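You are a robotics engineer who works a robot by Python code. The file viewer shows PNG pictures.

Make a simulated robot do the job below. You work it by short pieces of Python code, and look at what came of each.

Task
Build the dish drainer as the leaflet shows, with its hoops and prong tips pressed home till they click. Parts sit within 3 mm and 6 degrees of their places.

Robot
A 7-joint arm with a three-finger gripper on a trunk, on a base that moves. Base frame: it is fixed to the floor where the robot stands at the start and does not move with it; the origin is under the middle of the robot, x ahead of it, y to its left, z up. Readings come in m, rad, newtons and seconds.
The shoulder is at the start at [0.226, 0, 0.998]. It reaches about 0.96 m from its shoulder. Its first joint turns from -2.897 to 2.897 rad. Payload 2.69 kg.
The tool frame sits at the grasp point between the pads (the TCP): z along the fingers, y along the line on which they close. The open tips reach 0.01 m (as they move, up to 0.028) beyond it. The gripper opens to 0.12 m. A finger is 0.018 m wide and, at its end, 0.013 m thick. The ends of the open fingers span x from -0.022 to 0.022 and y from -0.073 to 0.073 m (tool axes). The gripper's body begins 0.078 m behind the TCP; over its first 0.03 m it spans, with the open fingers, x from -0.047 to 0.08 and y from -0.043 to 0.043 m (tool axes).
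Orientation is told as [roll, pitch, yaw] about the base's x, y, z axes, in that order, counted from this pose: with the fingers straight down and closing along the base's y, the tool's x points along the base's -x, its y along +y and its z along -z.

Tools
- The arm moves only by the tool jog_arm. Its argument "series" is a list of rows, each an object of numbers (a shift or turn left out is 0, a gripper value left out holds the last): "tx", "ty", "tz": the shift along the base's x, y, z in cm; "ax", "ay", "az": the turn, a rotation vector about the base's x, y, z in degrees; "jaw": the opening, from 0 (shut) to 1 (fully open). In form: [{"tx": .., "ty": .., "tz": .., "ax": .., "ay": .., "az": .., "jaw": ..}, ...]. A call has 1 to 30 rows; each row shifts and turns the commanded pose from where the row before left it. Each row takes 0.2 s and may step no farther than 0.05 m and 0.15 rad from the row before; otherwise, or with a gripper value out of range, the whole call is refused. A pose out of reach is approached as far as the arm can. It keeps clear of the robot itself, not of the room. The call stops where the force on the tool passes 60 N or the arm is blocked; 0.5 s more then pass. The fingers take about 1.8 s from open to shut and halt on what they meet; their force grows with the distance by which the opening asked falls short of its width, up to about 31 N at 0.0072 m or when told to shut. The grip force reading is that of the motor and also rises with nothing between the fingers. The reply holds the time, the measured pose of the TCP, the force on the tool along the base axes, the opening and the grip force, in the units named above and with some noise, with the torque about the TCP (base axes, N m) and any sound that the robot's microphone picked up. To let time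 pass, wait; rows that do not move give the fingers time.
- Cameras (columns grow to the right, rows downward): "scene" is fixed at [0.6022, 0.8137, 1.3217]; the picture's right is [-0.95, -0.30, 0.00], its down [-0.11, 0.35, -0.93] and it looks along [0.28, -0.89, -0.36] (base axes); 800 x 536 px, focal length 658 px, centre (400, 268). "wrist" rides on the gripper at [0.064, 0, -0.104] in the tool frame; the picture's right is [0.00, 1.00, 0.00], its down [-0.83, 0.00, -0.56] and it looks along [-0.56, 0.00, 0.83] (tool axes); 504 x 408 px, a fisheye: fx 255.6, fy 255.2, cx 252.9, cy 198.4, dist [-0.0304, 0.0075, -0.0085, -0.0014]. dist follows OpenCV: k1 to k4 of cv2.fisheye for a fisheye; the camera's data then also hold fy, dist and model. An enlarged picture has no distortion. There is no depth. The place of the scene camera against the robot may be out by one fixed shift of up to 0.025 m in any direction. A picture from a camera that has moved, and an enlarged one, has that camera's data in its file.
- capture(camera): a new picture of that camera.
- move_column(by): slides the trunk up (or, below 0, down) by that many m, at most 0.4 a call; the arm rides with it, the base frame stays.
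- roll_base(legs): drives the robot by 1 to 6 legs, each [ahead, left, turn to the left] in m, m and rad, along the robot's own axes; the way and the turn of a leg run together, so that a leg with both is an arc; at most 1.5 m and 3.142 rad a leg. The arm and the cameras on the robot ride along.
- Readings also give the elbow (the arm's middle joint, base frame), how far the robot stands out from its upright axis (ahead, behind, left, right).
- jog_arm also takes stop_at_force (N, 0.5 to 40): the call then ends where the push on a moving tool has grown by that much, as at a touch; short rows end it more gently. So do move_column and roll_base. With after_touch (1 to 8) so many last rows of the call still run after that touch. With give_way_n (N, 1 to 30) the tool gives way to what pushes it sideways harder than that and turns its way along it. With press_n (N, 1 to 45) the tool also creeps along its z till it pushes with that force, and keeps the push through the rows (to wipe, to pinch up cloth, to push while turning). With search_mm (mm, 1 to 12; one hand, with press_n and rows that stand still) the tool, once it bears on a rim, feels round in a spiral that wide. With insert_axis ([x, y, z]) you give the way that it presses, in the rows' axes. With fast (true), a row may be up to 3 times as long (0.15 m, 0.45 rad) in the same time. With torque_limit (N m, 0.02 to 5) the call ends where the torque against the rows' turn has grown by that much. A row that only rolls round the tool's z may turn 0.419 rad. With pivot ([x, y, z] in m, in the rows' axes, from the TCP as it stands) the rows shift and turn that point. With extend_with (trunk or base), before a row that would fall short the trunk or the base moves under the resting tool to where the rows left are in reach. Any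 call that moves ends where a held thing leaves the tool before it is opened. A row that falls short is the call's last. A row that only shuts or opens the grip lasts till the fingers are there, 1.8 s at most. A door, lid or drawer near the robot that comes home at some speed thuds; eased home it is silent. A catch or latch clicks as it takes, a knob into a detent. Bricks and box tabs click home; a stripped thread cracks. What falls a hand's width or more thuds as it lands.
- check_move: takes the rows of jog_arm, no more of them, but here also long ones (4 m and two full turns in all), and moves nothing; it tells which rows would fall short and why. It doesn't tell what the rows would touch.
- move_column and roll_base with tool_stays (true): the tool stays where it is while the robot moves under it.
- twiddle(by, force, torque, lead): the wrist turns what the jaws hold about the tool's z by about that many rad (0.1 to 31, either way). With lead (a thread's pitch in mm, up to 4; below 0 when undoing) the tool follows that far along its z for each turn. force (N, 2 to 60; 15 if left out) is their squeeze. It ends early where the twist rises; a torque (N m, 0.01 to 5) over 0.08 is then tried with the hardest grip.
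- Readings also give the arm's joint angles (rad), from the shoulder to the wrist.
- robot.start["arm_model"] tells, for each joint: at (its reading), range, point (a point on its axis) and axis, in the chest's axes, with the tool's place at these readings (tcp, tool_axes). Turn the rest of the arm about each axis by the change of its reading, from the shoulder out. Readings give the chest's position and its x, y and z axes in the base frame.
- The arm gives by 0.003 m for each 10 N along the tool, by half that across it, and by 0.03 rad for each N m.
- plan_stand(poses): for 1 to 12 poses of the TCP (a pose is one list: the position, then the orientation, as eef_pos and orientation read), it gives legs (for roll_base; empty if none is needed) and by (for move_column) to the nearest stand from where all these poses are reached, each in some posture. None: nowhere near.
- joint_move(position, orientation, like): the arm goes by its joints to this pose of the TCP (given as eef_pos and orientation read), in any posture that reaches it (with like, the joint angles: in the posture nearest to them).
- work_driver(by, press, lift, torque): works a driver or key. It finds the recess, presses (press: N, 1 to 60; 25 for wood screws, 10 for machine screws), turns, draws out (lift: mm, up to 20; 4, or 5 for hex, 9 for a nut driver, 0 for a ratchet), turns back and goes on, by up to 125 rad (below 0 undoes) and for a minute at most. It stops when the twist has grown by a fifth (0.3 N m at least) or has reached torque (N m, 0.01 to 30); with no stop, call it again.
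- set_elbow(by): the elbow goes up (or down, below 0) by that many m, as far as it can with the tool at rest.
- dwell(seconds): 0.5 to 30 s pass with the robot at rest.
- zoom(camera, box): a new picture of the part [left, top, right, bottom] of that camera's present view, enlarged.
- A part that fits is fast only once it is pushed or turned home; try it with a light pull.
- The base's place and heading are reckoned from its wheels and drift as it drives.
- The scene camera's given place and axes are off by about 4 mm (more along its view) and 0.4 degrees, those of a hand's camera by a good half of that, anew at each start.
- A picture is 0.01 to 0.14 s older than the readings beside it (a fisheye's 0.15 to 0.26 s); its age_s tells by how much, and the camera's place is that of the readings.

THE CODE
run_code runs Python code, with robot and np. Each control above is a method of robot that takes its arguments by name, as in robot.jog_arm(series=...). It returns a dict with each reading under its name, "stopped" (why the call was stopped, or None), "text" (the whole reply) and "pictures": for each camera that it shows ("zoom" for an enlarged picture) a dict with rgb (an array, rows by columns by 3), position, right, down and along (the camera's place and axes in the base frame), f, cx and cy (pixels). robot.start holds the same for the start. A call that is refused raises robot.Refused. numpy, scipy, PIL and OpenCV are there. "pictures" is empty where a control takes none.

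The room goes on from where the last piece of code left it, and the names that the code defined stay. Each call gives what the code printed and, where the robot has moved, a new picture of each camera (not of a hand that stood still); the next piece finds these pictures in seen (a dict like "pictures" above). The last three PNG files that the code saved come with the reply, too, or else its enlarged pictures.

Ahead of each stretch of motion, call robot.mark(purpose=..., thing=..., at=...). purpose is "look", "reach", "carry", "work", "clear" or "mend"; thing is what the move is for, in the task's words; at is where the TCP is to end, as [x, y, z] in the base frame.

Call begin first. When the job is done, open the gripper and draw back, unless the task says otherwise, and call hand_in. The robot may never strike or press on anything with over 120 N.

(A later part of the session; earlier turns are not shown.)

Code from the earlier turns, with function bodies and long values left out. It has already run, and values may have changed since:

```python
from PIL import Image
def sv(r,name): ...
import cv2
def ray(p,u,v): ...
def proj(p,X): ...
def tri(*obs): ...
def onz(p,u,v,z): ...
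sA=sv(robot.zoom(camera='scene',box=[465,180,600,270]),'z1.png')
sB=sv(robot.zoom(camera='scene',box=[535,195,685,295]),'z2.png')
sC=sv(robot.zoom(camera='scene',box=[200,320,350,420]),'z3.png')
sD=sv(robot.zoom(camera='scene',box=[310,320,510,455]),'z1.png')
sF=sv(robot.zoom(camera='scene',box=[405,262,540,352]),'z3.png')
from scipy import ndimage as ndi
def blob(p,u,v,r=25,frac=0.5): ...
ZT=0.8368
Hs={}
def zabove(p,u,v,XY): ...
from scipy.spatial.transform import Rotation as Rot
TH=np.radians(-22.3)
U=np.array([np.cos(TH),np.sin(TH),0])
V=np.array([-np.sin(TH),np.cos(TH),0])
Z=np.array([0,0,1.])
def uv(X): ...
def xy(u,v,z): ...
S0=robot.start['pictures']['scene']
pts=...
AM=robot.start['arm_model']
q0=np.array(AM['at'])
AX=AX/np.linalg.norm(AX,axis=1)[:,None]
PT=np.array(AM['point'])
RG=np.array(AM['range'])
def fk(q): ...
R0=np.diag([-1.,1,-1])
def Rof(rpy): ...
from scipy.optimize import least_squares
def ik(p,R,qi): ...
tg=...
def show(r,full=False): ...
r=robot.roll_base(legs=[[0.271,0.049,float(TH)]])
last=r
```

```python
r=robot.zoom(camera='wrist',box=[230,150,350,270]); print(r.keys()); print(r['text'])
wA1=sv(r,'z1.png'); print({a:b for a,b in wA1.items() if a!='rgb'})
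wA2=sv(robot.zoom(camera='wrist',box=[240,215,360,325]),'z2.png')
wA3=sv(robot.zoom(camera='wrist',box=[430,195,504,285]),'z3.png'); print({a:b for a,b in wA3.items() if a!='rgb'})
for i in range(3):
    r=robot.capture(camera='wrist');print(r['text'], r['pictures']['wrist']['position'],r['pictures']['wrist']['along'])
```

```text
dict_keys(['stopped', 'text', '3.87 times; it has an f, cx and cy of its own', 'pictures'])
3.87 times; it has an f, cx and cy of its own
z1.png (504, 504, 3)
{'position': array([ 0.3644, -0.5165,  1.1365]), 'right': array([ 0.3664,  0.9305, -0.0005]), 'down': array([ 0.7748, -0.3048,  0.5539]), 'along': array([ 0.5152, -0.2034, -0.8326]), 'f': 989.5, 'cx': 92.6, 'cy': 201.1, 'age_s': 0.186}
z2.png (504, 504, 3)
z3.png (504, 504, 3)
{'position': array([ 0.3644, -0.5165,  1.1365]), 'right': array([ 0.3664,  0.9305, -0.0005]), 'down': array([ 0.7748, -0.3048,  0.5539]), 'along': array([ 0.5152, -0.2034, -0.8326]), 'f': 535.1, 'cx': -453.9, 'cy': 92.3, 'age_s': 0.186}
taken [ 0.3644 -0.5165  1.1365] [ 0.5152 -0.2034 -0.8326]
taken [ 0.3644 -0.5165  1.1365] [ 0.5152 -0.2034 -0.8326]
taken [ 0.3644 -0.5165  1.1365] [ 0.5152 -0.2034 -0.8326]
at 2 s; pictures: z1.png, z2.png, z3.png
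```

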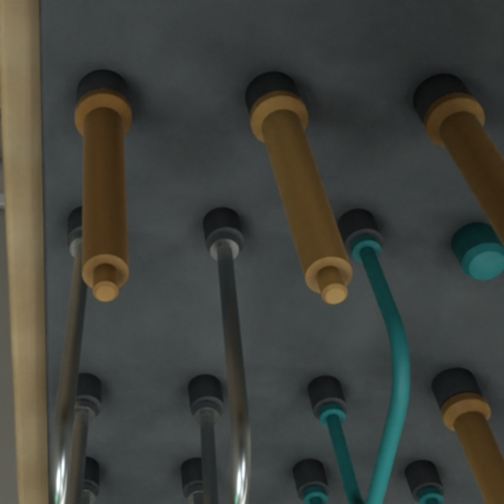

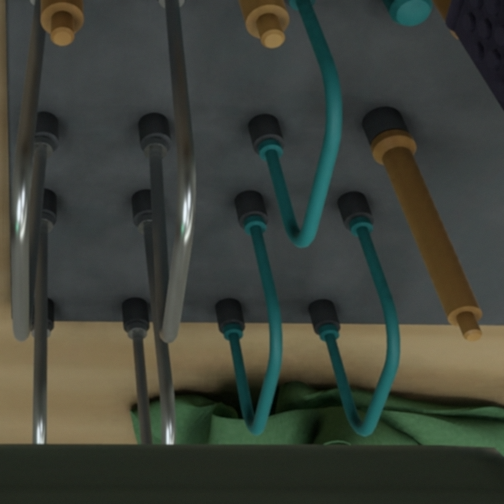

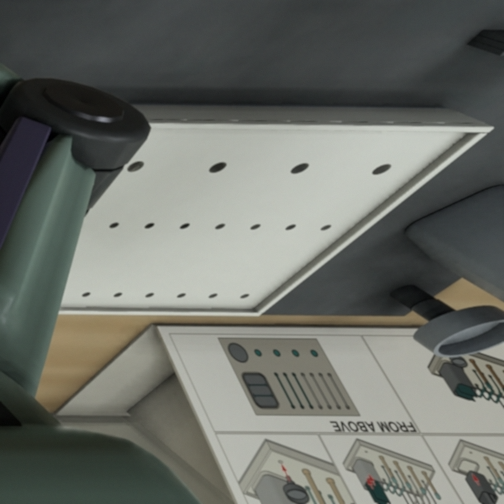

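```python
def crop(p,u,v,r=30,s=6):
    im=Image.fromarray(p['rgb']).crop((int(u-r),int(v-r),int(u+r),int(v+r))).resize((2*r*s,2*r*s),Image.BICUBIC); return im
OBS={}
def add(name,p,u,v,kind,sig=0.7): OBS.setdefault(name,[]).append((p,u,v,kind,sig))
for k,(p,a,b) in Hs.items(): add(k,p,a,b,'s',0.4)
for i,(u,v) in enumerate([(381,169),(299,168),(218,167)]):
    b=blob(wA3,u,v,r=14); add(('big',i),wA3,b[0],b[1],'w',0.4)
for i,(u,v) in enumerate([(326,227),(290,227),(255,226),(220,226),(185,226),(149,225),(114,225)]):
    b=blob(wA3,u,v,r=10); add(('near',i),wA3,b[0],b[1],'w',0.4)
for i,(u,v) in enumerate([(245,296),(213,295),(181,295),(149,295),(118,294),(86,294)]):
    b=blob(wA3,u,v,r=8); add(('far',i),wA3,b[0],b[1],'w',0.4)
add('P1',sB,571.5,107.5,'s');add('P2',sB,508.5,145,'s');add('P3',sB,441.5,185,'s');add('P4',sA,454,234,'s')
add('P1',wA1,105.5,292,'w');add('P2',wA1,336,294,'w');add('P4',wA2,472.5,332.5,'w')
add('capA',sB,288,471,'s');add('capA',wA1,487,263,'w')
for k,L in OBS.items():
    if len(L)>1:
        X,e=tri(*[o[:3] for o in L]);print(k,X,uv(X),e)
```

```text
('far', 0) [ 0.9919 -0.0815  0.8357] [0.9486 0.301  0.8357] [0.002, 0.002]
('far', 1) [ 0.981  -0.1086  0.8356] [0.9489 0.2718 0.8356] [0.002, 0.002]
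('far', 2) [ 0.97   -0.1354  0.8356] [0.9488 0.2428 0.8356] [0.002, 0.002]
('far', 3) [ 0.9589 -0.1622  0.8357] [0.9488 0.2138 0.8357] [0.0021, 0.0021]
('far', 4) [ 0.9479 -0.189   0.8357] [0.9488 0.1848 0.8357] [0.0021, 0.0021]
('far', 5) [ 0.9369 -0.2158  0.8358] [0.9487 0.1558 0.8358] [0.0021, 0.0021]
('near', 0) [ 0.9087 -0.0476  0.8355] [0.8588 0.3007 0.8355] [0.0018, 0.0018]
('near', 1) [ 0.8978 -0.0747  0.8354] [0.859  0.2716 0.8354] [0.0018, 0.0018]
('near', 2) [ 0.8867 -0.1013  0.8355] [0.8588 0.2427 0.8355] [0.0019, 0.0019]
('near', 3) [ 0.8757 -0.1282  0.8355] [0.8588 0.2136 0.8355] [0.0019, 0.0019]
('near', 4) [ 0.8647 -0.1552  0.8355] [0.859  0.1845 0.8355] [0.0019, 0.0019]
('near', 5) [ 0.8537 -0.1819  0.8355] [0.8589 0.1556 0.8355] [0.002, 0.002]
('near', 6) [ 0.8427 -0.2089  0.8356] [0.8589 0.1265 0.8356] [0.002, 0.002]
('big', 0) [ 0.8466 -0.0331  0.8354] [0.7959 0.2907 0.8354] [0.0017, 0.0017]
('big', 1) [ 0.8231 -0.0905  0.8354] [0.7959 0.2286 0.8354] [0.0018, 0.0018]
('big', 2) [ 0.7996 -0.148   0.8354] [0.7959 0.1665 0.8354] [0.0018, 0.0018]
P1 [ 0.5224 -0.575   0.9308] [ 0.7015 -0.3338  0.9308] [0.002, 0.002]
P2 [ 0.5459 -0.5178  0.9305] [ 0.7015 -0.2719  0.9305] [0.002, 0.002]
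P4 [ 0.716  -0.4818  0.9295] [ 0.8453 -0.1741  0.9295] [0.0027, 0.0027]
capA [ 0.6225 -0.457   0.826 ] [ 0.7494 -0.1866  0.826 ] [0.0138, 0.0138]
at 2 s; pictures: none, as the robot has not moved
```

```python
OBS['capB']=[(sB,210.5,419,'s',1.0),(wA1,487,263,'w',1.0)]; OBS['capA']=OBS['capA'][:1]
READ=[]
state={'jaw':1.0,'p':np.array(last['eef_pos']),'R':Rof(last['orientation'])}
def upd(r):
    global last
    last=r
    w=r['pictures'].get('wrist') if r.get('pictures') else None
    READ.append((r['eef_pos'],r['orientation'],r['joint angles'],r['chest position'],None if w is None else {k:w[k] for k in('position','right','down','along')}))
    return r
def Ryaw(deg,tilt_u=0,tilt_v=0):
    return Rot.from_rotvec(U*np.radians(tilt_u)+V*np.radians(tilt_v)).as_matrix()@Rof([0,0,TH+np.radians(deg)])
def rows_to(wps,R1=None,jaw=None,vmax=0.04,blend=0.03,jaw_span=(0,1),rot_span=(0,1),nmin=2,p0=None,R0_=None):
    p0=state['p'] if p0 is None else p0; Ra=state['R'] if R0_ is None else R0_
    P=[np.array(p0,float)]+[np.array(w,float) for w in wps]
    pts=[P[0]]
    for i in range(1,len(P)-1):
        a,b,c=P[i-1],P[i],P[i+1];la,lc=np.linalg.norm(a-b),np.linalg.norm(c-b)
        bl=blend[i-1] if hasattr(blend,'__len__') else blend
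        A=b+(a-b)/la*min(bl,la*(1 if i==1 else .5));C=b+(c-b)/lc*min(bl,lc*(1 if i==len(P)-2 else .5))
        for t in np.linspace(0,1,12): pts.append((1-t)**2*A+2*t*(1-t)*b+t*t*C)
    pts.append(P[-1]);pts=np.array(pts)
    s=np.r_[0,np.cumsum(np.linalg.norm(np.diff(pts,axis=0),axis=1)+1e-9)]
    rv=np.zeros(3) if R1 is None else Rot.from_matrix(R1@Ra.T).as_rotvec()
    n=nmin
    while True:
        w=np.minimum(np.minimum(np.arange(n)+0.7,n-np.arange(n)-0.5),2.5);f=np.r_[0,np.cumsum(w)/w.sum()]
        g=np.clip((f-rot_span[0])/(rot_span[1]-rot_span[0]),0,1)
        if np.diff(f).max()*s[-1]<=vmax and np.diff(g).max()*np.linalg.norm(rv)<=0.14: break
        n+=1
    Q=np.stack([np.interp(f*s[-1],s,pts[:,k]) for k in range(3)],1)
    rows=[]
    for i in range(n):
        d=(Q[i+1]-Q[i])*100;a=np.degrees(rv*(g[i+1]-g[i]))
        row=dict(tx=d[0],ty=d[1],tz=d[2],ax=a[0],ay=a[1],az=a[2])
        if jaw is not None and f[i+1]>jaw_span[0]: row['jaw']=jaw
        rows.append({k:float(v) for k,v in row.items()})
    return rows
def go(wps,R1=None,jaw=None,kw={},extra=[],**k):
    rows=rows_to(wps,R1,jaw,**k)+extra
    r=None
    while rows:
        r=upd(robot.jog_arm(series=rows[:30],**kw));rows=rows[30:]
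        if r['stopped']: break
    if r['stopped']:
        state['p']=np.array(r['eef_pos']);state['R']=Rof(r['orientation'])
    else:
        state['p']=np.array(wps[-1],float)
        if R1 is not None: state['R']=R1
    if jaw is not None: state['jaw']=jaw
    show(r);print('   uv',uv(np.array(r['eef_pos'])),'cmd',uv(state['p']),'yaw',round(np.degrees(r['orientation'][2]-TH),2))
    return r
tgt=xy(0.805,-0.283,0.99)
print(robot.check_move(series=rows_to([xy(0.75,-0.29,1.03),tgt],Ryaw(0),0.25))['text'])
robot.mark(purpose='reach',thing='steel hoop',at=list(xy(0.805,-0.283,0.95)))
r=go([xy(0.77,-0.29,1.025),tgt],Ryaw(0),0.25,blend=0.06)
print({k:v for k,v in r['pictures'].get('wrist',{}).items() if k!='rgb'})
```

```text
every row is in reach
t 4.3 pos [0.6384, -0.5683, 0.9898] rpy [0.005, 0.001, -0.391] F [0.0, -0.2, -0.5] T [-0.02, 0.05, 0.0] open 0.0297 grip 0.0 stopped None
   joint angles: [0.028, 1.89, 1.29, 1.587, 1.232, 1.834, 1.447] | joints allow a turn about the tool's z of: [1.571, -4.538]
   uv [ 0.8063 -0.2836  0.9898] cmd [ 0.805 -0.283  0.99 ] yaw -0.1
{}
at 4 s; pictures: scene, wrist
```

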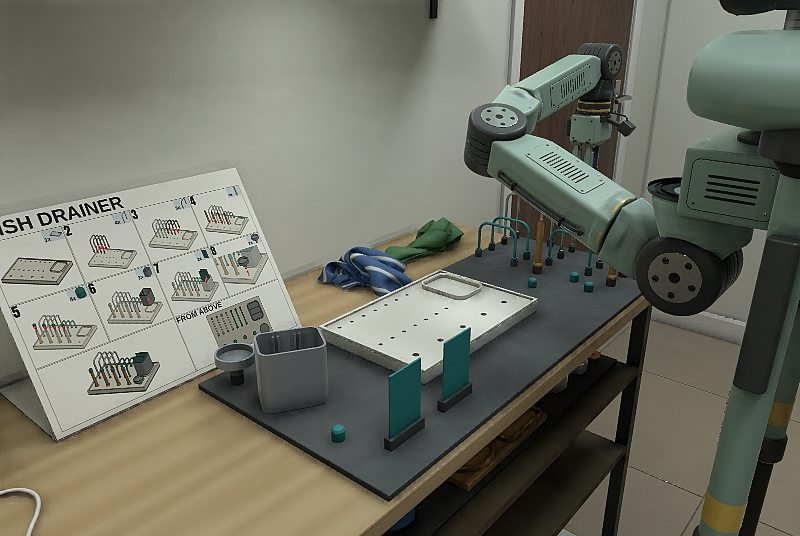

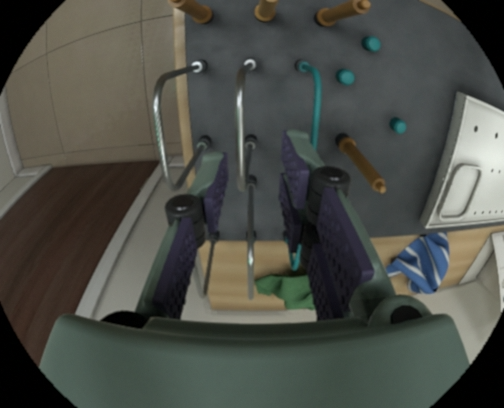

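```python
print({k:v for k,v in seen['wrist'].items() if k!='rgb'})
wB0=seen['wrist']
wB1=sv(robot.zoom(camera='wrist',box=[185,40,335,190]),'z1.png')
wB2=sv(robot.zoom(camera='wrist',box=[180,120,340,280]),'z2.png')
sG=sv(robot.zoom(camera='scene',box=[520,90,660,190]),'z3.png')
```

```text
{'position': array([ 0.5789, -0.5463,  1.0946]), 'right': array([0.376 , 0.9266, 0.0037]), 'down': array([ 0.77  , -0.3147,  0.555 ]), 'along': array([ 0.5154, -0.2058, -0.8318]), 'f': 255.6, 'cx': 252.9, 'cy': 198.4, 'fy': 255.2, 'dist': array([-0.0304,  0.0075, -0.0085, -0.0014]), 'model': 'fisheye', 'age_s': 0.187}
z1.png (504, 504, 3)
z2.png (504, 504, 3)
z3.png (536, 800, 3)
at 4 s; pictures: z1.png, z2.png, z3.png
```

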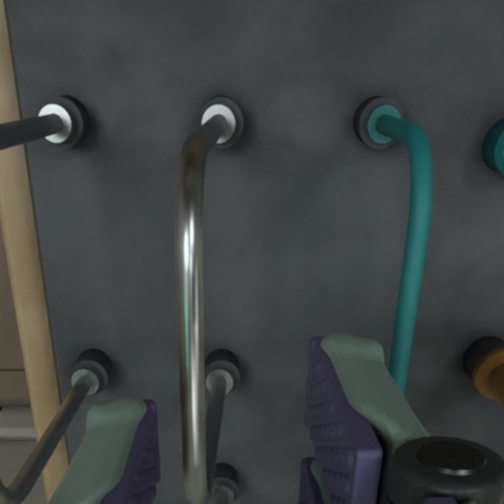

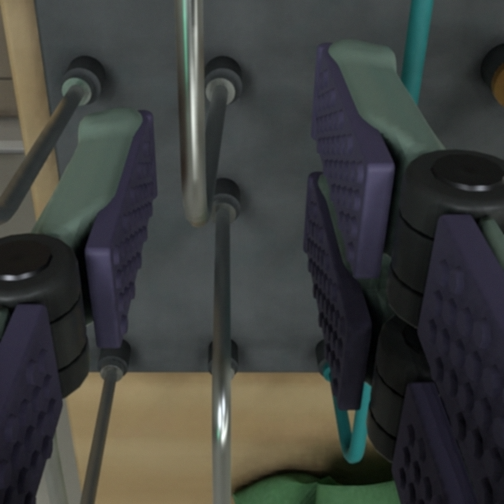

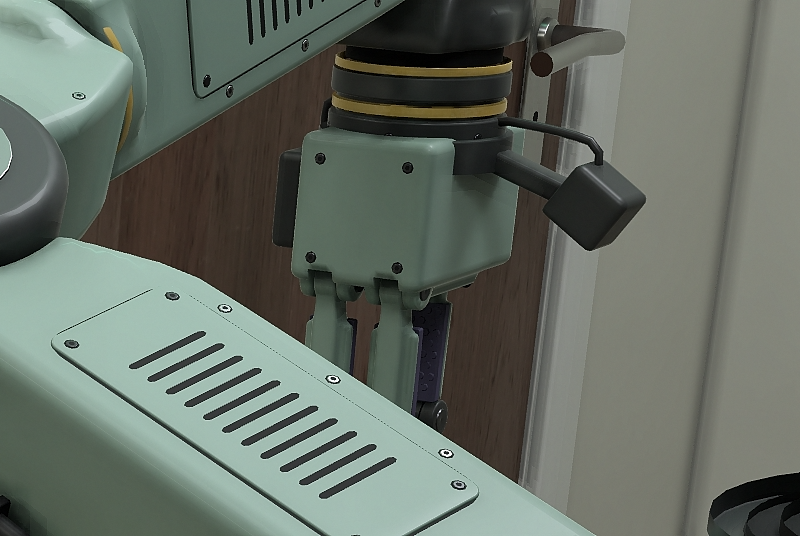

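```python
wB3=sv(robot.zoom(camera='wrist',box=[300,0,420,120]),'z1.png')
wB4=sv(robot.zoom(camera='wrist',box=[320,100,420,200]),'z2.png')
wB5=sv(robot.zoom(camera='wrist',box=[415,90,504,230]),'z3.png')
```

```text
z1.png (504, 504, 3)
z2.png (504, 504, 3)
z3.png (504, 504, 3)
at 4 s; pictures: z1.png, z2.png, z3.png
```

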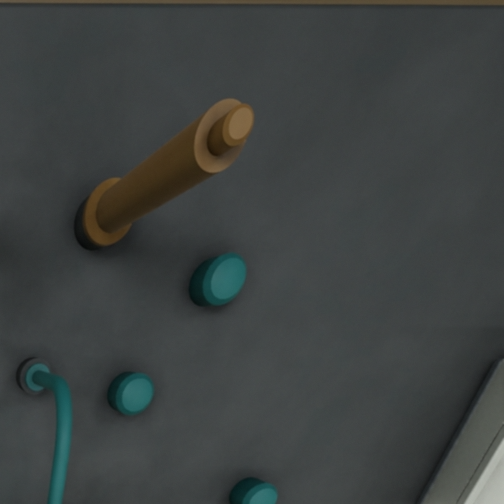

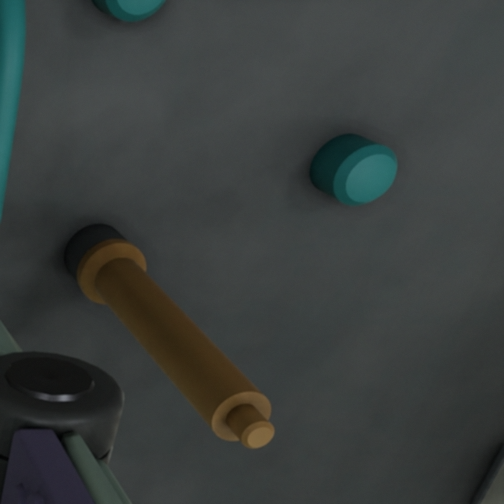

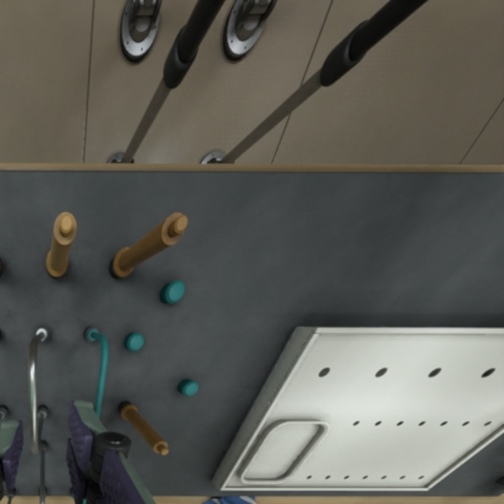

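```python
add('P3',wB3,240,124,'w',1.0);add('capA',wB3,227,276,'w',1.0);add('capB',wB3,135,392,'w',1.0)
add('capC',wB4,370,177,'w',1.0);add('capC',sF,756.5,101,'s',1.0);add('P4',wB4,259,435,'w',1.0)
for i,(u,v) in zip([4,3,2,1],[(324,372),(381,372),(434,372),(488,372)]):
    b=blob(wB5,u,v,r=12); add(('big',i),wB5,b[0],b[1],'w',0.3)
for i,(u,v) in zip([6,5,4,3,2,1,0],[(356,423),(378,423),(400,423),(422,423),(444,423),(466,423),(488,423)]):
    b=blob(wB5,u,v,r=7); add(('near',i),wB5,b[0],b[1],'w',0.3)
def corr(p,d):
    q=dict(p);Rm=np.stack([p['right'],p['down'],p['along']],1);u_,s_,vt=np.linalg.svd(Rm);Rm=u_@vt
    R2=Rm@Rot.from_rotvec(d[3:6]).as_matrix()
    q['position']=np.array(p['position'])+Rm@d[:3];q['right'],q['down'],q['along']=R2.T
    return q
CAL={'s':np.zeros(6),'w':np.zeros(6)};LM={}
def kindof(p): return 's' if abs(p['position'][1]-0.8137)<1e-3 else 'w'
def C(p): return corr(p,CAL[kindof(p)])
EXTRA=[]
def BA(verbose=True):
    keys=[k for k,L in OBS.items() if len({tuple(np.round(o[0]['position'],4)) for o in L})>1]
    views=sorted({tuple(np.round(o[0]['position'],4)) for k in keys for o in OBS[k] if o[3]=='w'})
    X0=np.array([tri(*[(C(o[0]),o[1],o[2]) for o in OBS[k]])[0] for k in keys])
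    groups={}
    for j,k in enumerate(keys):
        for o in OBS[k]: groups.setdefault(id(o[0]),[o[0],o[3],[]])[2].append((j,o[1],o[2],o[4]))
    nv=len(views)
    def f(x):
        ds,dw=x[:6],x[6:12];dv=x[12:12+6*nv].reshape(-1,6);X=x[12+6*nv:].reshape(-1,3);res=[]
        for p,kind,L in groups.values():
            L=np.array(L)
            d=ds if kind=='s' else dw+dv[views.index(tuple(np.round(p['position'],4)))]
            res.append(((proj(corr(p,d),X[L[:,0].astype(int)])-L[:,1:3])/L[:,3:4]).ravel())
        res+= [ds[:3]/0.015,ds[3:]/0.007,dw[:3]/0.002,dw[3:]/0.004,(dv[:,:3]/0.0003).ravel(),(dv[:,3:]/0.0007).ravel()]
        hz=[X[j,2] for j,k in enumerate(keys) if isinstance(k,tuple) and k[0] in('big','near','far')]
        res.append((np.array(hz)-np.mean(hz))/0.0001)
        for e in EXTRA: res.append(e(ds,dw,dict(zip(keys,X))))
        return np.concatenate(res)
    s=least_squares(f,np.r_[CAL['s'],CAL['w'],np.zeros(6*nv),X0.ravel()],loss='soft_l1',x_scale=0.001)
    CAL['s'],CAL['w']=s.x[:6],s.x[6:12];LM.update(zip(keys,s.x[12+6*nv:].reshape(-1,3)))
    sd=np.sqrt(np.diag(np.linalg.inv(s.jac.T@s.jac)))
    print('rms',np.sqrt(np.mean(s.fun**2)),'max',np.abs(s.fun).max());print('scene',CAL['s'],sd[:6]);print('wrist',CAL['w'],sd[6:12]);print('views',s.x[12:12+6*nv].reshape(-1,6)*1000)
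    if verbose:
        for k in keys: print(k,uv(LM[k]))
BA()
print({k:wB2[k] for k in('f','cx','cy')})
for nm,a,b in [('S3n',(wB1,220,123),(wA1,225,246)),('S3f',(wB1,220,378),(wA1,207,405)),('T3n',(wB1,385,124),(wA1,366,246))]:
    X,e=tri((C(a[0]),*a[1:]),(C(b[0]),*b[1:]));print(nm,uv(X),e)
```

```text
rms 0.4887662613045882 max 2.638792950784449
scene [-0.0012 -0.0072 -0.0007 -0.008   0.0021 -0.0013] [0.0048 0.0034 0.0056 0.002  0.0031 0.0011]
wrist [-0.     -0.0001  0.0001 -0.003  -0.0042  0.0013] [0.002  0.002  0.002  0.0018 0.0017 0.0021]
views [[-0.0782  0.1219 -0.0921 -0.2851  0.2826  0.3537]
 [ 0.0773 -0.1257  0.0936  0.1975 -0.4054 -0.3025]]
('far', 0) [0.9508 0.2985 0.8341]
('far', 1) [0.9508 0.2694 0.834 ]
('far', 2) [0.9506 0.2405 0.834 ]
('far', 3) [0.9504 0.2115 0.834 ]
('far', 4) [0.9503 0.1826 0.834 ]
('far', 5) [0.9501 0.1536 0.834 ]
('near', 0) [0.8608 0.2983 0.834 ]
('near', 1) [0.8607 0.2692 0.834 ]
('near', 2) [0.8605 0.2403 0.834 ]
('near', 3) [0.8604 0.2112 0.8341]
('near', 4) [0.8603 0.1823 0.834 ]
('near', 5) [0.8601 0.1534 0.8341]
('near', 6) [0.86   0.1244 0.8341]
('big', 0) [0.7977 0.2881 0.834 ]
('big', 1) [0.7975 0.2261 0.834 ]
('big', 2) [0.7971 0.1642 0.834 ]
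('big', 3) [0.7969 0.1022 0.834 ]
('big', 4) [0.7966 0.0363 0.834 ]
P1 [ 0.7015 -0.3351  0.929 ]
P2 [ 0.7014 -0.273   0.929 ]
P3 [ 0.7018 -0.212   0.9287]
P4 [ 0.8456 -0.1758  0.9283]
capA [ 0.7229 -0.1564  0.8287]
capB [ 0.7667 -0.1844  0.8287]
capC [ 0.8175 -0.105   0.8285]
{'f': 739.9, 'cx': 227.9, 'cy': 246.4}
S3n [ 0.7595 -0.2874  0.8285] [0.0003, 0.0003]
S3f [ 0.8508 -0.2875  0.8232] [0.0007, 0.0007]
T3n [ 0.7599 -0.2323  0.8269] [0.0001, 0.0001]
at 4 s; pictures: none, as the robot has not moved
```

```python
MT=[]
def camR(p):
    u_,s_,vt=np.linalg.svd(np.stack([p['right'],p['down'],p['along']],1));return u_@vt
def addmt(r,p):
    Rt=Rof(r['orientation']);MT.append((Rt.T@(p['position']-np.array(r['eef_pos'])),Rt.T@camR(p)))
addmt(robot.start,robot.start['pictures']['wrist']);addmt({'eef_pos':[0.4236,-0.5377,1.0323],'orientation':[0,0,-0.381]},wA1);addmt(last,wB1)
def mount():
    return np.mean([m[0] for m in MT],0),Rot.from_matrix([m[1] for m in MT]).mean().as_matrix()
MNT=mount();print(MNT,[m[0] for m in MT])
def toolpose(p):
    R=camR(p)@MNT[1].T;return p['position']-R@MNT[0],R
def intool(p,X):
    t,R=toolpose(p);return R.T@(X-t)
def toolray(p,u,v):
    t,R=toolpose(p);o,d=ray(C(p),u,v);return R.T@(o-t),R.T@d
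print('tool',uv(toolpose(wB1)[0]))
for nm,px in [('L near',(152,113)),('L far',(157,195)),('R1 near',(317,47)),('R1 far',(313,130)),('R2 near',(309,176)),('R2 far',(303,250))]:
    o,d=toolray(wB2,*px);print(nm,[o+d*(z-o[2])/d[2] for z in (0.024,0.028)])
for px in [(192,260),(195,420)]:
    print('bar',uv(onz(C(wB1),*px,0.939)))
print('bar z',zabove(C(sB),280,62,xy(0.805,-0.2925,0)))
```

```text
(array([ 0.0638, -0.0014, -0.104 ]), array([[ 0.0059, -0.8316, -0.5554],
       [ 1.    ,  0.0054,  0.0026],
       [ 0.0009, -0.5554,  0.8316]])) [array([ 0.0652, -0.    , -0.1031]), array([ 0.0628, -0.0023, -0.1042]), array([ 0.0635, -0.0018, -0.1047])]
tool [ 0.8067 -0.284   0.9905]
L near [array([ 0.0077, -0.0159,  0.024 ]), array([ 0.006 , -0.0163,  0.028 ])]
L far [array([-0.0098, -0.0158,  0.024 ]), array([-0.0121, -0.0163,  0.028 ])]
R1 near [array([0.0204, 0.0139, 0.024 ]), array([0.019 , 0.0144, 0.028 ])]
R1 far [array([0.0044, 0.0143, 0.024 ]), array([0.0026, 0.0148, 0.028 ])]
R2 near [array([-0.0054,  0.0142,  0.024 ]), array([-0.0076,  0.0146,  0.028 ])]
R2 far [array([-0.0229,  0.014 ,  0.024 ]), array([-0.0256,  0.0145,  0.028 ])]
bar [ 0.7781 -0.2931  0.939 ]
bar [ 0.8157 -0.2934  0.939 ]
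bar z [ 0.6316 -0.5761  0.9372]
at 4 s; pictures: none, as the robot has not moved
```

```python
def fing_c(ds,dw,X):
    t,R=toolpose(wB2);q=corr(wB2,dw);P=[]
    for px in [(152,113),(157,195),(313,130),(309,176)]:
        o,d=ray(q,*px);o=R.T@(o-t);d=R.T@d;P.append(o+d*(0.023-o[2])/d[2])
    P=np.array(P);return np.array([P[:,1].mean()/0.00015,P[:,0].mean()/0.001])
EXTRA[:]=[fing_c];BA(False)
def cap_w():
    return robot.capture(camera='wrist')['pictures']['wrist']
def sync(p=None,rot=True):
    p=cap_w() if p is None else p
    t,R=toolpose(p);state['p']=t
    if rot: state['R']=R
    e=Rot.from_matrix(R@Ryaw(0).T).as_rotvec()
    print('sync',uv(t),'rot(u,v,z) deg',np.round(np.degrees([e@U,e@V,e[2]]),2));return p
n=onz(C(wB1),220,123,0.8275);f_=onz(C(wB1),220,378,0.8275);print(uv(n),uv(f_))
sync(wB1)
g=xy(uv(n)[0]+0.045,uv(n)[1],0.950);print(uv(g))
robot.mark(purpose='reach',thing='steel hoop',at=list(g))
r=go([g+0.02*Z,g],Ryaw(0),vmax=0.02,extra=[{'jaw':0.0}])
p=sync();addmt(r,p)
wC1=sv(robot.zoom(camera='wrist',box=[200,20,310,130]),'z1.png')
wC2=sv(robot.zoom(camera='wrist',box=[180,110,330,260]),'z2.png')
```

```text
rms 0.48743922433683284 max 2.6487792037184477
scene [-0.0015 -0.0068 -0.0013 -0.008   0.002  -0.0013] [0.0045 0.003  0.0054 0.002  0.0031 0.0011]
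wrist [ 0.0008 -0.0003  0.     -0.003  -0.0041  0.0013] [0.0003 0.0009 0.002  0.0018 0.0017 0.0021]
views [[-0.082   0.1262 -0.0914 -0.2921  0.2735  0.3549]
 [ 0.0807 -0.13    0.093   0.2009 -0.4138 -0.3073]]
[ 0.7594 -0.2869  0.8275] [ 0.8491 -0.2873  0.8275]
sync [ 0.8067 -0.284   0.9905] rot(u,v,z) deg [ 0.26  0.03 -0.13]
[ 0.8044 -0.2869  0.95  ]
t 6.3 pos [0.6364, -0.5699, 0.9495] rpy [-0.008, 0.002, -0.392] F [-0.9, 0.2, -0.9] T [-0.01, 0.0, -0.01] open 0.0055 grip 28.8 stopped None
   joint angles: [0.01, 1.836, 1.333, 1.656, 1.279, 1.768, 1.422] | joints allow a turn about the tool's z of: [1.571, -4.538]
   uv [ 0.8051 -0.2858  0.9495] cmd [ 0.8044 -0.2869  0.95  ] yaw -0.16
sync [ 0.8047 -0.2861  0.9488] rot(u,v,z) deg [-0.35  0.12 -0.22]
z1.png (504, 504, 3)
z2.png (504, 504, 3)
at 6 s; pictures: scene, wrist, z1.png, z2.png
```

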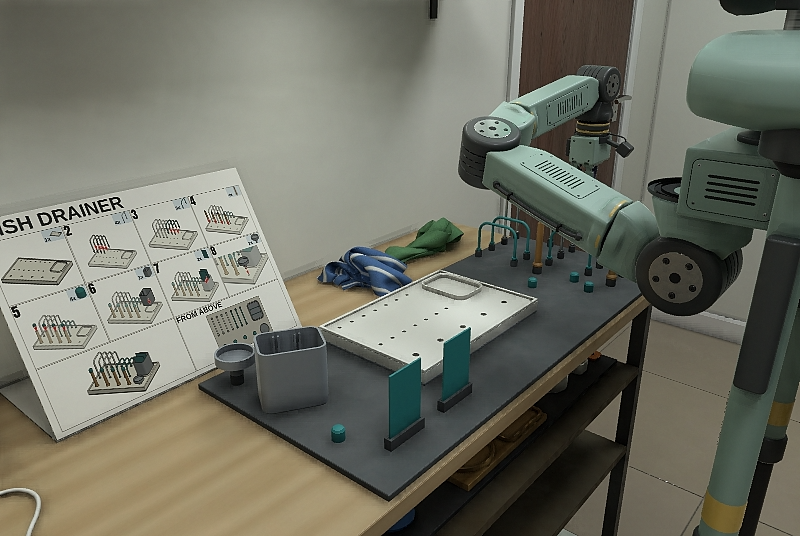

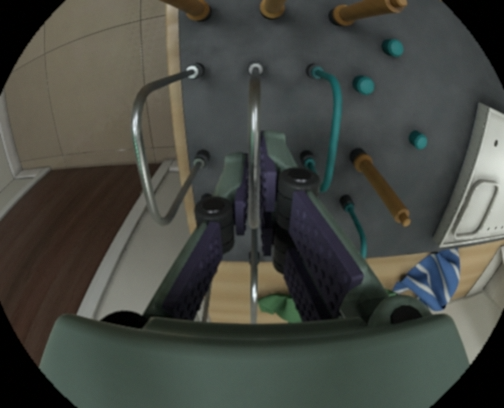

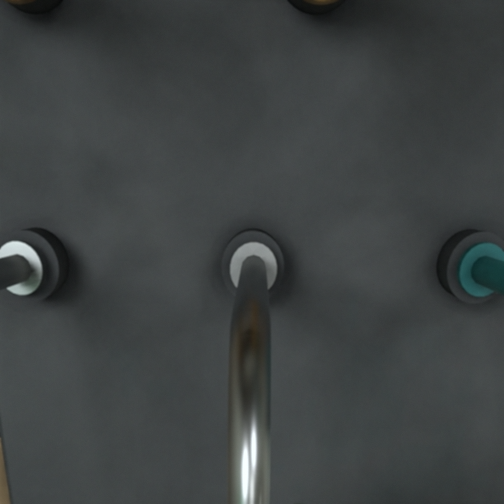

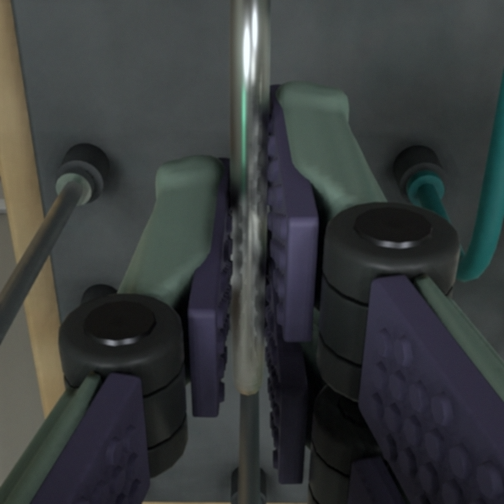

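```python
def hoop_holes(i):
    n=LM[('near',i)];f=LM.get(('far',i),n+LM[('far',5)]-LM[('near',5)]);return n,f
n,f=hoop_holes(0);c=(n+f)/2;print(uv(c),np.degrees(np.arctan2(*(uv(f)-uv(n))[1::-1])))
print('collar in tool',intool(wC1,onz(C(wC1),253,266,0.8275)))
tgt=np.r_[c[:2],0.984];p0=state['p']
wps=[np.r_[p0[:2],1.082],xy(0.85,-0.10,1.082),np.r_[tgt[:2],1.02],tgt]
print(robot.check_move(series=rows_to(wps,Ryaw(0),blend=[0.05,0.08,0.03]))['text'])
robot.mark(purpose='carry',thing='steel hoop',at=[c[0],c[1],0.958])
r=go(wps,Ryaw(0),blend=[0.05,0.08,0.03],vmax=0.045)
p=sync();addmt(r,p);wD0=p
wD1=sv(robot.zoom(camera='wrist',box=[200,20,310,130]),'z1.png')
wD2=sv(robot.zoom(camera='wrist',box=[60,0,270,210]),'z2.png')
sD1=sv(robot.zoom(camera='scene',box=[315,280,450,370]),'z3.png')
```

```text
[0.9056 0.2993 0.834 ] 0.14614141422220975
collar in tool [0.0459 0.001  0.1214]
every row is in reach
t 10.6 pos [0.9501, -0.0668, 0.9849] rpy [0.001, -0.003, -0.384] F [0.1, -0.5, 0.4] T [0.02, -0.02, -0.02] open 0.0055 grip 30.3 stopped None
   joint angles: [-1.342, 1.847, 1.218, 1.74, 1.227, 1.854, 2.646] | joints allow a turn about the tool's z of: [0.349, -1.222]
   uv [0.9044 0.2987 0.9849] cmd [0.9056 0.2993 0.984 ] yaw 0.3
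sync [0.9044 0.2978 0.986 ] rot(u,v,z) deg [ 0.01 -0.2   0.17]
z1.png (504, 504, 3)
z2.png (504, 504, 3)
z3.png (536, 800, 3)
at 11 s; pictures: scene, wrist, z1.png, z2.png, z3.png
```

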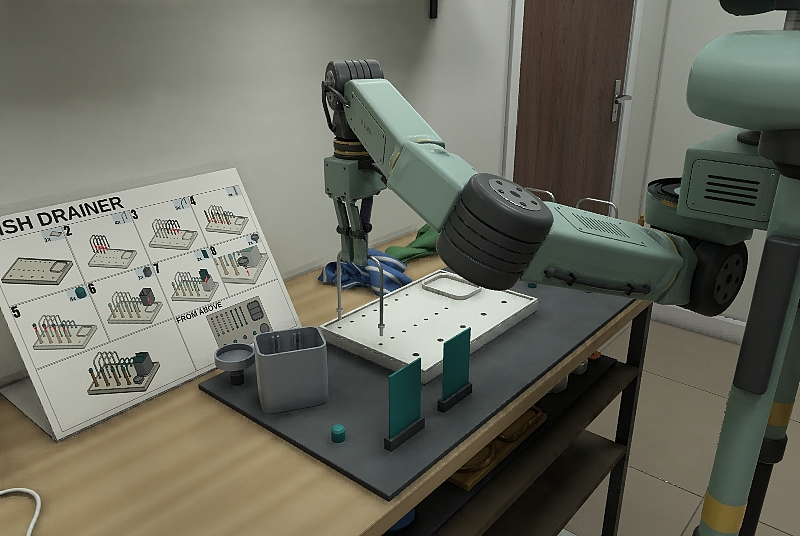

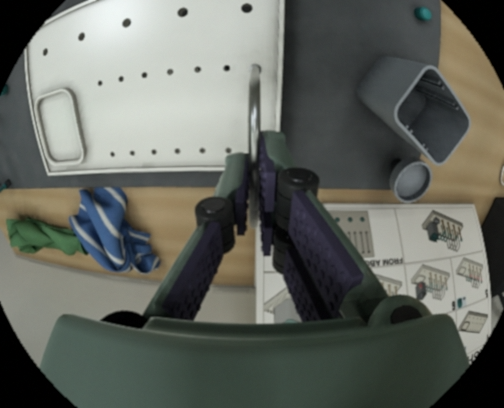

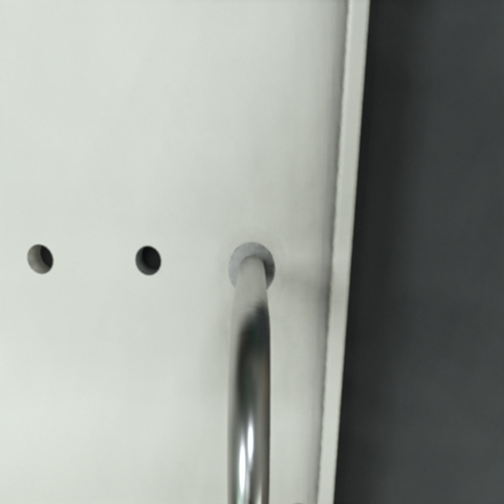

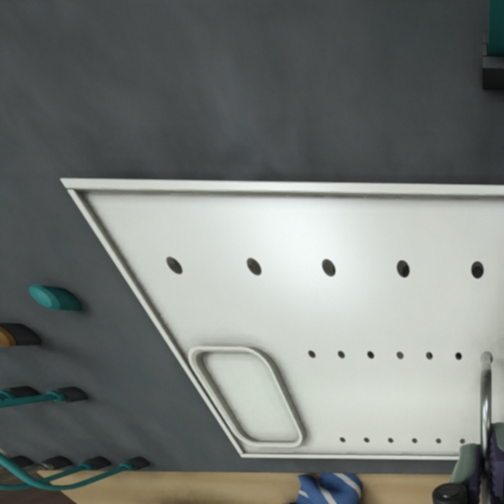

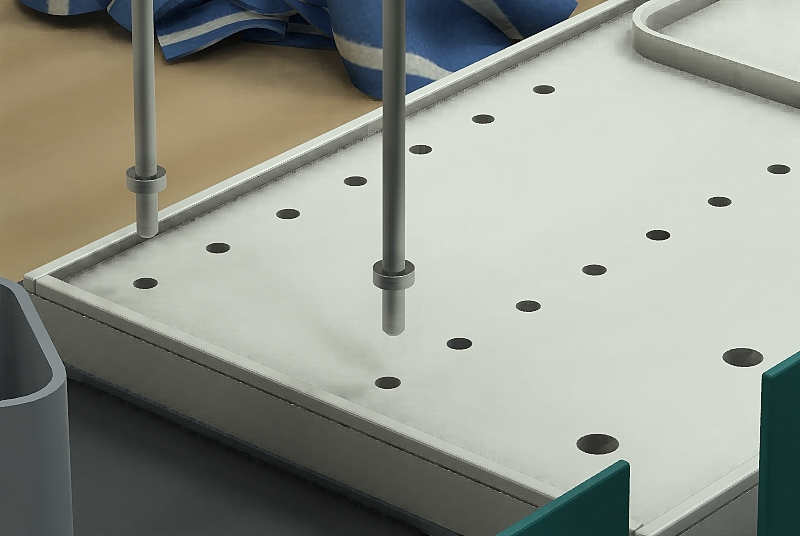

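```python
def hole_px(p,X,dia):
    c=proj(C(p),X)[0];H,W=p['rgb'].shape[:2]
    rr=dia/2*p['f']/((X-p['position'])@p['along']);r=int(rr*2.2+6)
    if not(r*0.7<c[0]<W-r*0.7 and r*0.7<c[1]<H-r*0.7): return None
    g=p['rgb'].astype(float).mean(2);u0,v0=max(int(c[0]-r),0),max(int(c[1]-r),0)
    s=cv2.resize(g[v0:int(c[1]+r),u0:int(c[0]+r)],None,fx=4,fy=4,interpolation=cv2.INTER_CUBIC)
    bg=np.percentile(s,70);m=s<bg*0.72;l,n=ndi.label(m)
    if n==0: return None
    cm=np.array(ndi.center_of_mass(m,l,range(1,n+1)))[:,::-1]/4+[u0,v0]
    sz=ndi.sum(m,l,range(1,n+1));dd=np.linalg.norm(cm-c,axis=1)+1e3*(sz<0.1*np.pi*rr*rr*16);k=np.argmin(dd)+1
    m=ndi.binary_fill_holes(l==k)
    if m[0].any() or m[-1].any() or m[:,0].any() or m[:,-1].any() or dd.min()>rr*1.5+3: return None
    yy,xx=np.nonzero(m);return (xx.mean()+.5)/4+u0,(yy.mean()+.5)/4+v0
LM[('far',6)]=hoop_holes(6)[1]
HK=[('near',i) for i in range(7)]+[('far',i) for i in range(7)]+[('big',i) for i in range(5)]
def wz(X,half=40,p=None):
    p=cap_w() if p is None else p
    c=proj(C(p),X).mean(0);b=[c[0]-half,c[1]-half,c[0]+half,c[1]+half]
    b=[max(0,b[0]),max(0,b[1]),min(504,b[2]),min(408,b[3])]
    return robot.zoom(camera='wrist',box=[int(round(x)) for x in b])['pictures']['zoom']
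def sz(X,half=67):
    c=proj(C(S0),X).mean(0);b=[c[0]-half,c[1]-half*0.67,c[0]+half,c[1]+half*0.67]
    return robot.zoom(camera='scene',box=[int(round(x)) for x in b])['pictures']['zoom']
def add_holes(p,keys,sig=0.5):
    out=[]
    for k in keys:
        h=hole_px(p,LM[k],0.011 if k[0]=='big' else 0.007)
        if h: add(k,p,*h,kindof(p),sig);out.append((k,np.round(np.array(h)-proj(C(p),LM[k])[0],1).tolist()))
    print(out)
for ks in [[('near',1),('near',2),('near',3)],[('near',4),('near',5),('near',6)],[('far',1),('far',2),('far',3)],[('far',4),('far',5),('far',6)],[('big',0),('big',1)],[('big',2),('big',3)],[('big',4)]]:
    z=wz(np.array([LM[k] for k in ks]),48,wD0);add_holes(z,ks)
BA()
```

```text
[(('near', 1), [3.4, -0.4]), (('near', 2), [3.5, -0.4]), (('near', 3), [3.8, -0.7])]
[(('near', 4), [2.8, -0.7]), (('near', 5), [2.7, -0.5]), (('near', 6), [2.9, -0.7])]
[(('far', 1), [0.1, -1.2]), (('far', 2), [0.1, -1.1]), (('far', 3), [0.0, -1.0])]
[(('far', 4), [-0.3, -0.8]), (('far', 5), [-0.4, -0.7]), (('far', 6), [-0.3, -0.8])]
[(('big', 0), [6.0, 1.2]), (('big', 1), [8.0, 0.6])]
[(('big', 2), [2.9, 0.2]), (('big', 3), [3.1, -0.1])]
[(('big', 4), [3.2, -0.3])]
rms 0.5674624744838757 max 3.402060255010042
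scene [-0.0039 -0.0011  0.0023 -0.0038  0.0045 -0.0006] [0.0016 0.0018 0.0017 0.0008 0.0011 0.0006]
wrist [ 0.0007  0.0001 -0.      0.0006 -0.0033  0.0007] [0.0002 0.0009 0.002  0.0012 0.0008 0.001 ]
views [[-0.1171  0.0999 -0.2993 -0.4802  0.2787  1.4138]
 [ 0.1681 -0.0872  0.2701  0.0909 -0.6799 -0.0576]
 [-0.0386 -0.0144  0.0098  0.3705  0.1431 -0.8897]]
('far', 0) [0.9497 0.2995 0.8336]
('far', 1) [0.9498 0.2704 0.8336]
('far', 2) [0.9496 0.2414 0.8336]
('far', 3) [0.9495 0.2124 0.8336]
('far', 4) [0.9494 0.1834 0.8336]
('far', 5) [0.9493 0.1544 0.8336]
('far', 6) [0.9492 0.1253 0.8336]
('near', 0) [0.8598 0.2998 0.8336]
('near', 1) [0.8598 0.2707 0.8336]
('near', 2) [0.8597 0.2418 0.8336]
('near', 3) [0.8596 0.2128 0.8336]
('near', 4) [0.8595 0.1837 0.8336]
('near', 5) [0.8593 0.1548 0.8336]
('near', 6) [0.8592 0.1258 0.8336]
('big', 0) [0.7969 0.2899 0.8336]
('big', 1) [0.7966 0.228  0.8336]
('big', 2) [0.7964 0.166  0.8336]
('big', 3) [0.7962 0.104  0.8336]
('big', 4) [0.796  0.0379 0.8336]
P1 [ 0.701  -0.3342  0.9286]
P2 [ 0.701  -0.272   0.9284]
P3 [ 0.7012 -0.2108  0.928 ]
P4 [ 0.845  -0.1749  0.9279]
capA [ 0.7226 -0.1551  0.8283]
capB [ 0.7658 -0.1834  0.8284]
capC [ 0.8168 -0.1039  0.8282]
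at 11 s; pictures: 055_zoom.png, 056_zoom.png, 057_zoom.png
```

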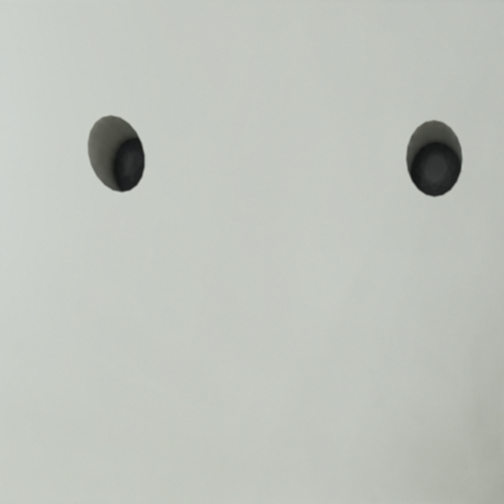

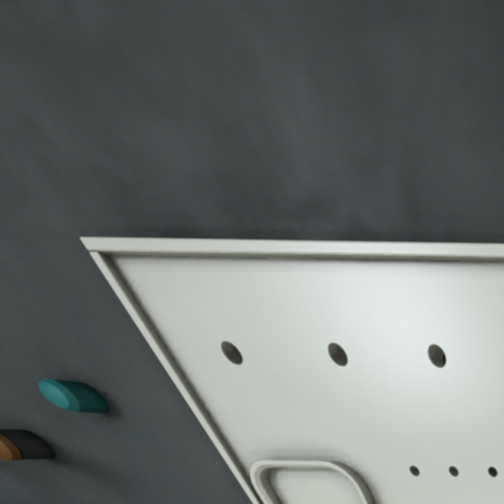

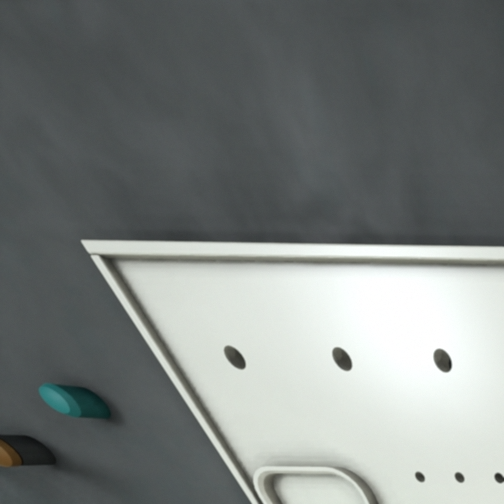

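```python
from scipy.optimize import minimize
def locw(p0,keysets,half=48):
    zs=[];L=[]
    for ks in keysets:
        z=wz(np.array([LM[k] for k in ks]),half,p0)
        for k in ks:
            h=hole_px(z,LM[k],0.011 if k[0]=='big' else 0.007)
            if h: L.append((z,k,h))
    def f(d):
        return np.concatenate([(proj(corr(z,CAL['w']+d),LM[k])[0]-h)/0.5 for z,k,h in L]+[d[:3]/0.0004,d[3:]/0.001])
    s=least_squares(f,np.zeros(6),loss='soft_l1',x_scale=0.001)
    print('locw n',len(L),'d',np.round(s.x*1000,2),'maxres',round(np.abs(s.fun[:-6]).max()*0.5,2) if L else None);return s.x
def cyl_contour(q,c,r,z0,z1,top=None,bot=None,sides=True,ax=Z):
    # c: point on the axis; z0<z1 along ax; returns 3D points and tangents
    w=q['position']-c;w=w-ax*(w@ax);dist=np.linalg.norm(w);w/=dist;s=np.cross(ax,w);P=[];T=[]
    if sides and dist>r:
        a=np.arccos(r/dist)
        for sg in(-1,1):
            for z in np.linspace(z0,z1,max(4,int((z1-z0)/0.0007))): P.append(c+r*(np.cos(a)*w+sg*np.sin(a)*s)+z*ax);T.append(ax)
    for z,arcs in((z1,top),(z0,bot)):
        for (a0,a1) in (arcs or []):
            for a in np.radians(np.linspace(a0,a1,max(4,int(abs(a1-a0)/6)))):
                P.append(c+r*(np.cos(a)*w+np.sin(a)*s)+z*ax);T.append(-np.sin(a)*w+np.cos(a)*s)
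    return np.array(P),np.array(T)
_G={}
def grads(p,sig):
    k=(id(p['rgb']),sig)
    if k not in _G:
        g=np.log(p['rgb'].astype(np.float32)+25);g=cv2.GaussianBlur(g,(0,0),sig)
        _G[k]=(p['rgb'],cv2.Sobel(g,cv2.CV_32F,1,0)/8*sig,cv2.Sobel(g,cv2.CV_32F,0,1)/8*sig)
    return _G[k][1:]
def score(q,P,T,sig):
    a=proj(q,P);t=proj(q,P+T*1e-4)-a;t/=np.linalg.norm(t,axis=1)[:,None]+1e-12
    gx,gy=grads(q,sig);mx=(a[:,0:1]-.5).astype(np.float32);my=(a[:,1:2]-.5).astype(np.float32)
    co=[a[:,1]-.5,a[:,0]-.5]
    G=np.stack([ndi.map_coordinates(gx[...,c],co,order=1)*(-t[:,1])+ndi.map_coordinates(gy[...,c],co,order=1)*t[:,0] for c in range(3)],1)
    return np.mean(np.tanh(np.linalg.norm(G,axis=1)/0.15))
def fit(model,views,x0,step,sigs=(4,2,1.2),grid=None):
    x=np.array(x0,float);step=np.array(step,float)
    def f(y,sig): return -sum(score(q,*model(q,y),sig) for q in views)
    if grid is not None:
        c=[x+np.array(g) for g in grid];x=min(c,key=lambda y:f(y,sigs[0]))
    for sig in sigs:
        s=minimize(lambda y:f(y*step,sig),x/step,method='Nelder-Mead',options=dict(initial_simplex=np.vstack([x/step,x/step+np.eye(len(x))*sig/3]),xatol=0.02,fatol=1e-5));x=s.x*step
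    return x,[round(score(q,*model(q,x),1.2),3) for q in views]
def overlay(items,name,size=400):
    tiles=[]
    for q,P in items:
        a=proj(q,P);c=(a.min(0)+a.max(0))/2;h=max((a.max(0)-a.min(0)).max()*0.65,20);s=size/(2*h)
        M=np.array([[s,0,(h-c[0]+.5)*s-.5],[0,s,(h-c[1]+.5)*s-.5]]);im=cv2.warpAffine(q['rgb'],M,(size,size),flags=cv2.INTER_CUBIC)
        for x,y in (a-c+h)*s-.5: cv2.circle(im,(int(round(x*4)),int(round(y*4))),3,(255,0,0),-1,cv2.LINE_AA,2)
        tiles.append(im)
    while len(tiles)>3 and len(tiles)%3: tiles.append(np.zeros_like(tiles[0]))
    Image.fromarray(np.vstack([np.hstack(tiles[i:i+3]) for i in range(0,len(tiles),3)])).save(name)
def cat(*L): return np.vstack([l[0] for l in L]),np.vstack([l[1] for l in L])
def foot(q,c,rc=0.0055):
    # c = centre of the collar's top face
    if kindof(S0)=='s' and np.linalg.norm(q['position']-S0['position'])<0.05:
        return cat(cyl_contour(q,c,0.003,-0.016,-0.007),cyl_contour(q,c,0.003,0.003,0.012),cyl_contour(q,c,rc,-0.003,0,top=[(-140,140)],bot=[(-85,85)]))
    return cyl_contour(q,c,rc,-0.003,0,top=[(-120,120)],sides=False)
dW=locw(wD0,[[('near',1),('near',2),('near',3)],[('far',1),('far',2),('far',3)],[('big',0),('big',1)]])
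qw=corr(wD1,CAL['w']+dW);qs=C(sD1)
x0,e=tri((qw,251.5,264.5),(qs,394,268.5));print(uv(x0),e)
xn,sc=fit(foot,[qw,qs],x0,[.001]*3,sigs=(2,1.2));print(uv(xn),sc)
x0=onz(qs,147,173,xn[2])
xf,sc=fit(lambda q,y:foot(q,np.r_[y,xn[2]]),[qs],x0[:2],[.001]*2,sigs=(2,1.2));xf=np.r_[xf,xn[2]];print(uv(xf),sc)
overlay([(qw,foot(qw,xn)[0]),(qs,foot(qs,xn)[0]),(qs,foot(qs,xf)[0])],'z1.png')
print('err near',uv(xn-LM['near',0])*1000,'far',uv(xf-LM['far',0])*1000,'in tool',intool(wD1,xn),intool(wD1,xf))
print('tip z',zabove(qs,394,331,xn))
```

```text
locw n 8 d [-0.08 -0.01  0.01  0.36  0.32 -0.87] maxres 0.33
[0.8581 0.2984 0.8672] [0.0003, 0.0003]
[0.8588 0.2982 0.8667] [np.float64(0.665), np.float64(0.815)]
[0.9501 0.2971 0.8667] [np.float64(0.628)]
err near [-0.983  -1.6252 33.1017] far [ 0.4496 -2.3733 33.0841] in tool [0.0459 0.0005 0.1191] [-0.0453 -0.0008  0.1194]
tip z [ 0.9078 -0.05    0.8486]
at 11 s; pictures: z1.png
```

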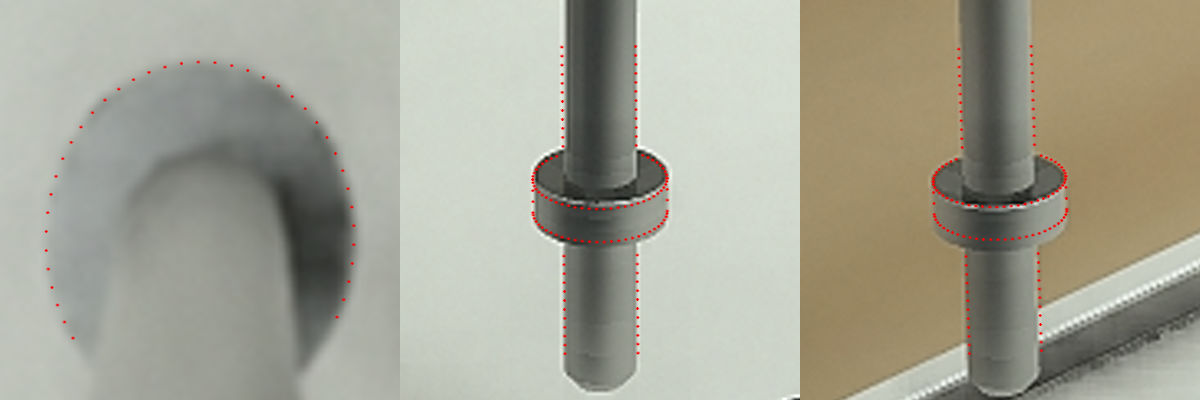

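```python
def rowsv(L):
    # each item: (du,dv,dz in mm, [rot u,v,z deg], jaw)
    out=[]
    for it in L:
        d=xy(*it[:3])/10;row=dict(tx=d[0],ty=d[1],tz=d[2])
        if len(it)>3 and it[3] is not None:
            a=xy(*it[3]);row.update(ax=a[0],ay=a[1],az=a[2])
        if len(it)>4: row['jaw']=it[4]
        out.append({k:float(v) for k,v in row.items()})
    return out
def jog(L,**kw):
    r=upd(robot.jog_arm(series=rowsv(L),**kw));show(r);print('   F uv',uv(np.array(r['wrist_force'])));return r
robot.mark(purpose='work',thing='steel hoop',at=[c[0],c[1],0.9565])
r=jog([(0.7,0.9,-4,(0,0,-0.25)),(0.3,0.4,-4,(0,0,-0.15)),(0,0,-3)]+[(0,0,-2)]*8,stop_at_force=4)
p=sync()
sv({'pictures':{'zoom':sz(np.array(hoop_holes(0))+0.012*Z)}},'z1.png')
```

```text
t 13.1 pos [0.9518, -0.0658, 0.9581] rpy [-0.001, 0.0, -0.392] F [-0.8, -1.1, 0.5] T [-0.02, 0.06, 0.03] open 0.0055 grip 29.7 stopped None
   joint angles: [-1.351, 1.805, 1.253, 1.777, 1.267, 1.82, 2.651] | joints allow a turn about the tool's z of: [0.349, -1.571]
   F uv [-0.3228 -1.3213  0.5   ]
sync [0.9065 0.3006 0.9574] rot(u,v,z) deg [-0.04 -0.12 -0.32]
z1.png (536, 800, 3)
at 13 s; pictures: scene, wrist, z1.png
```

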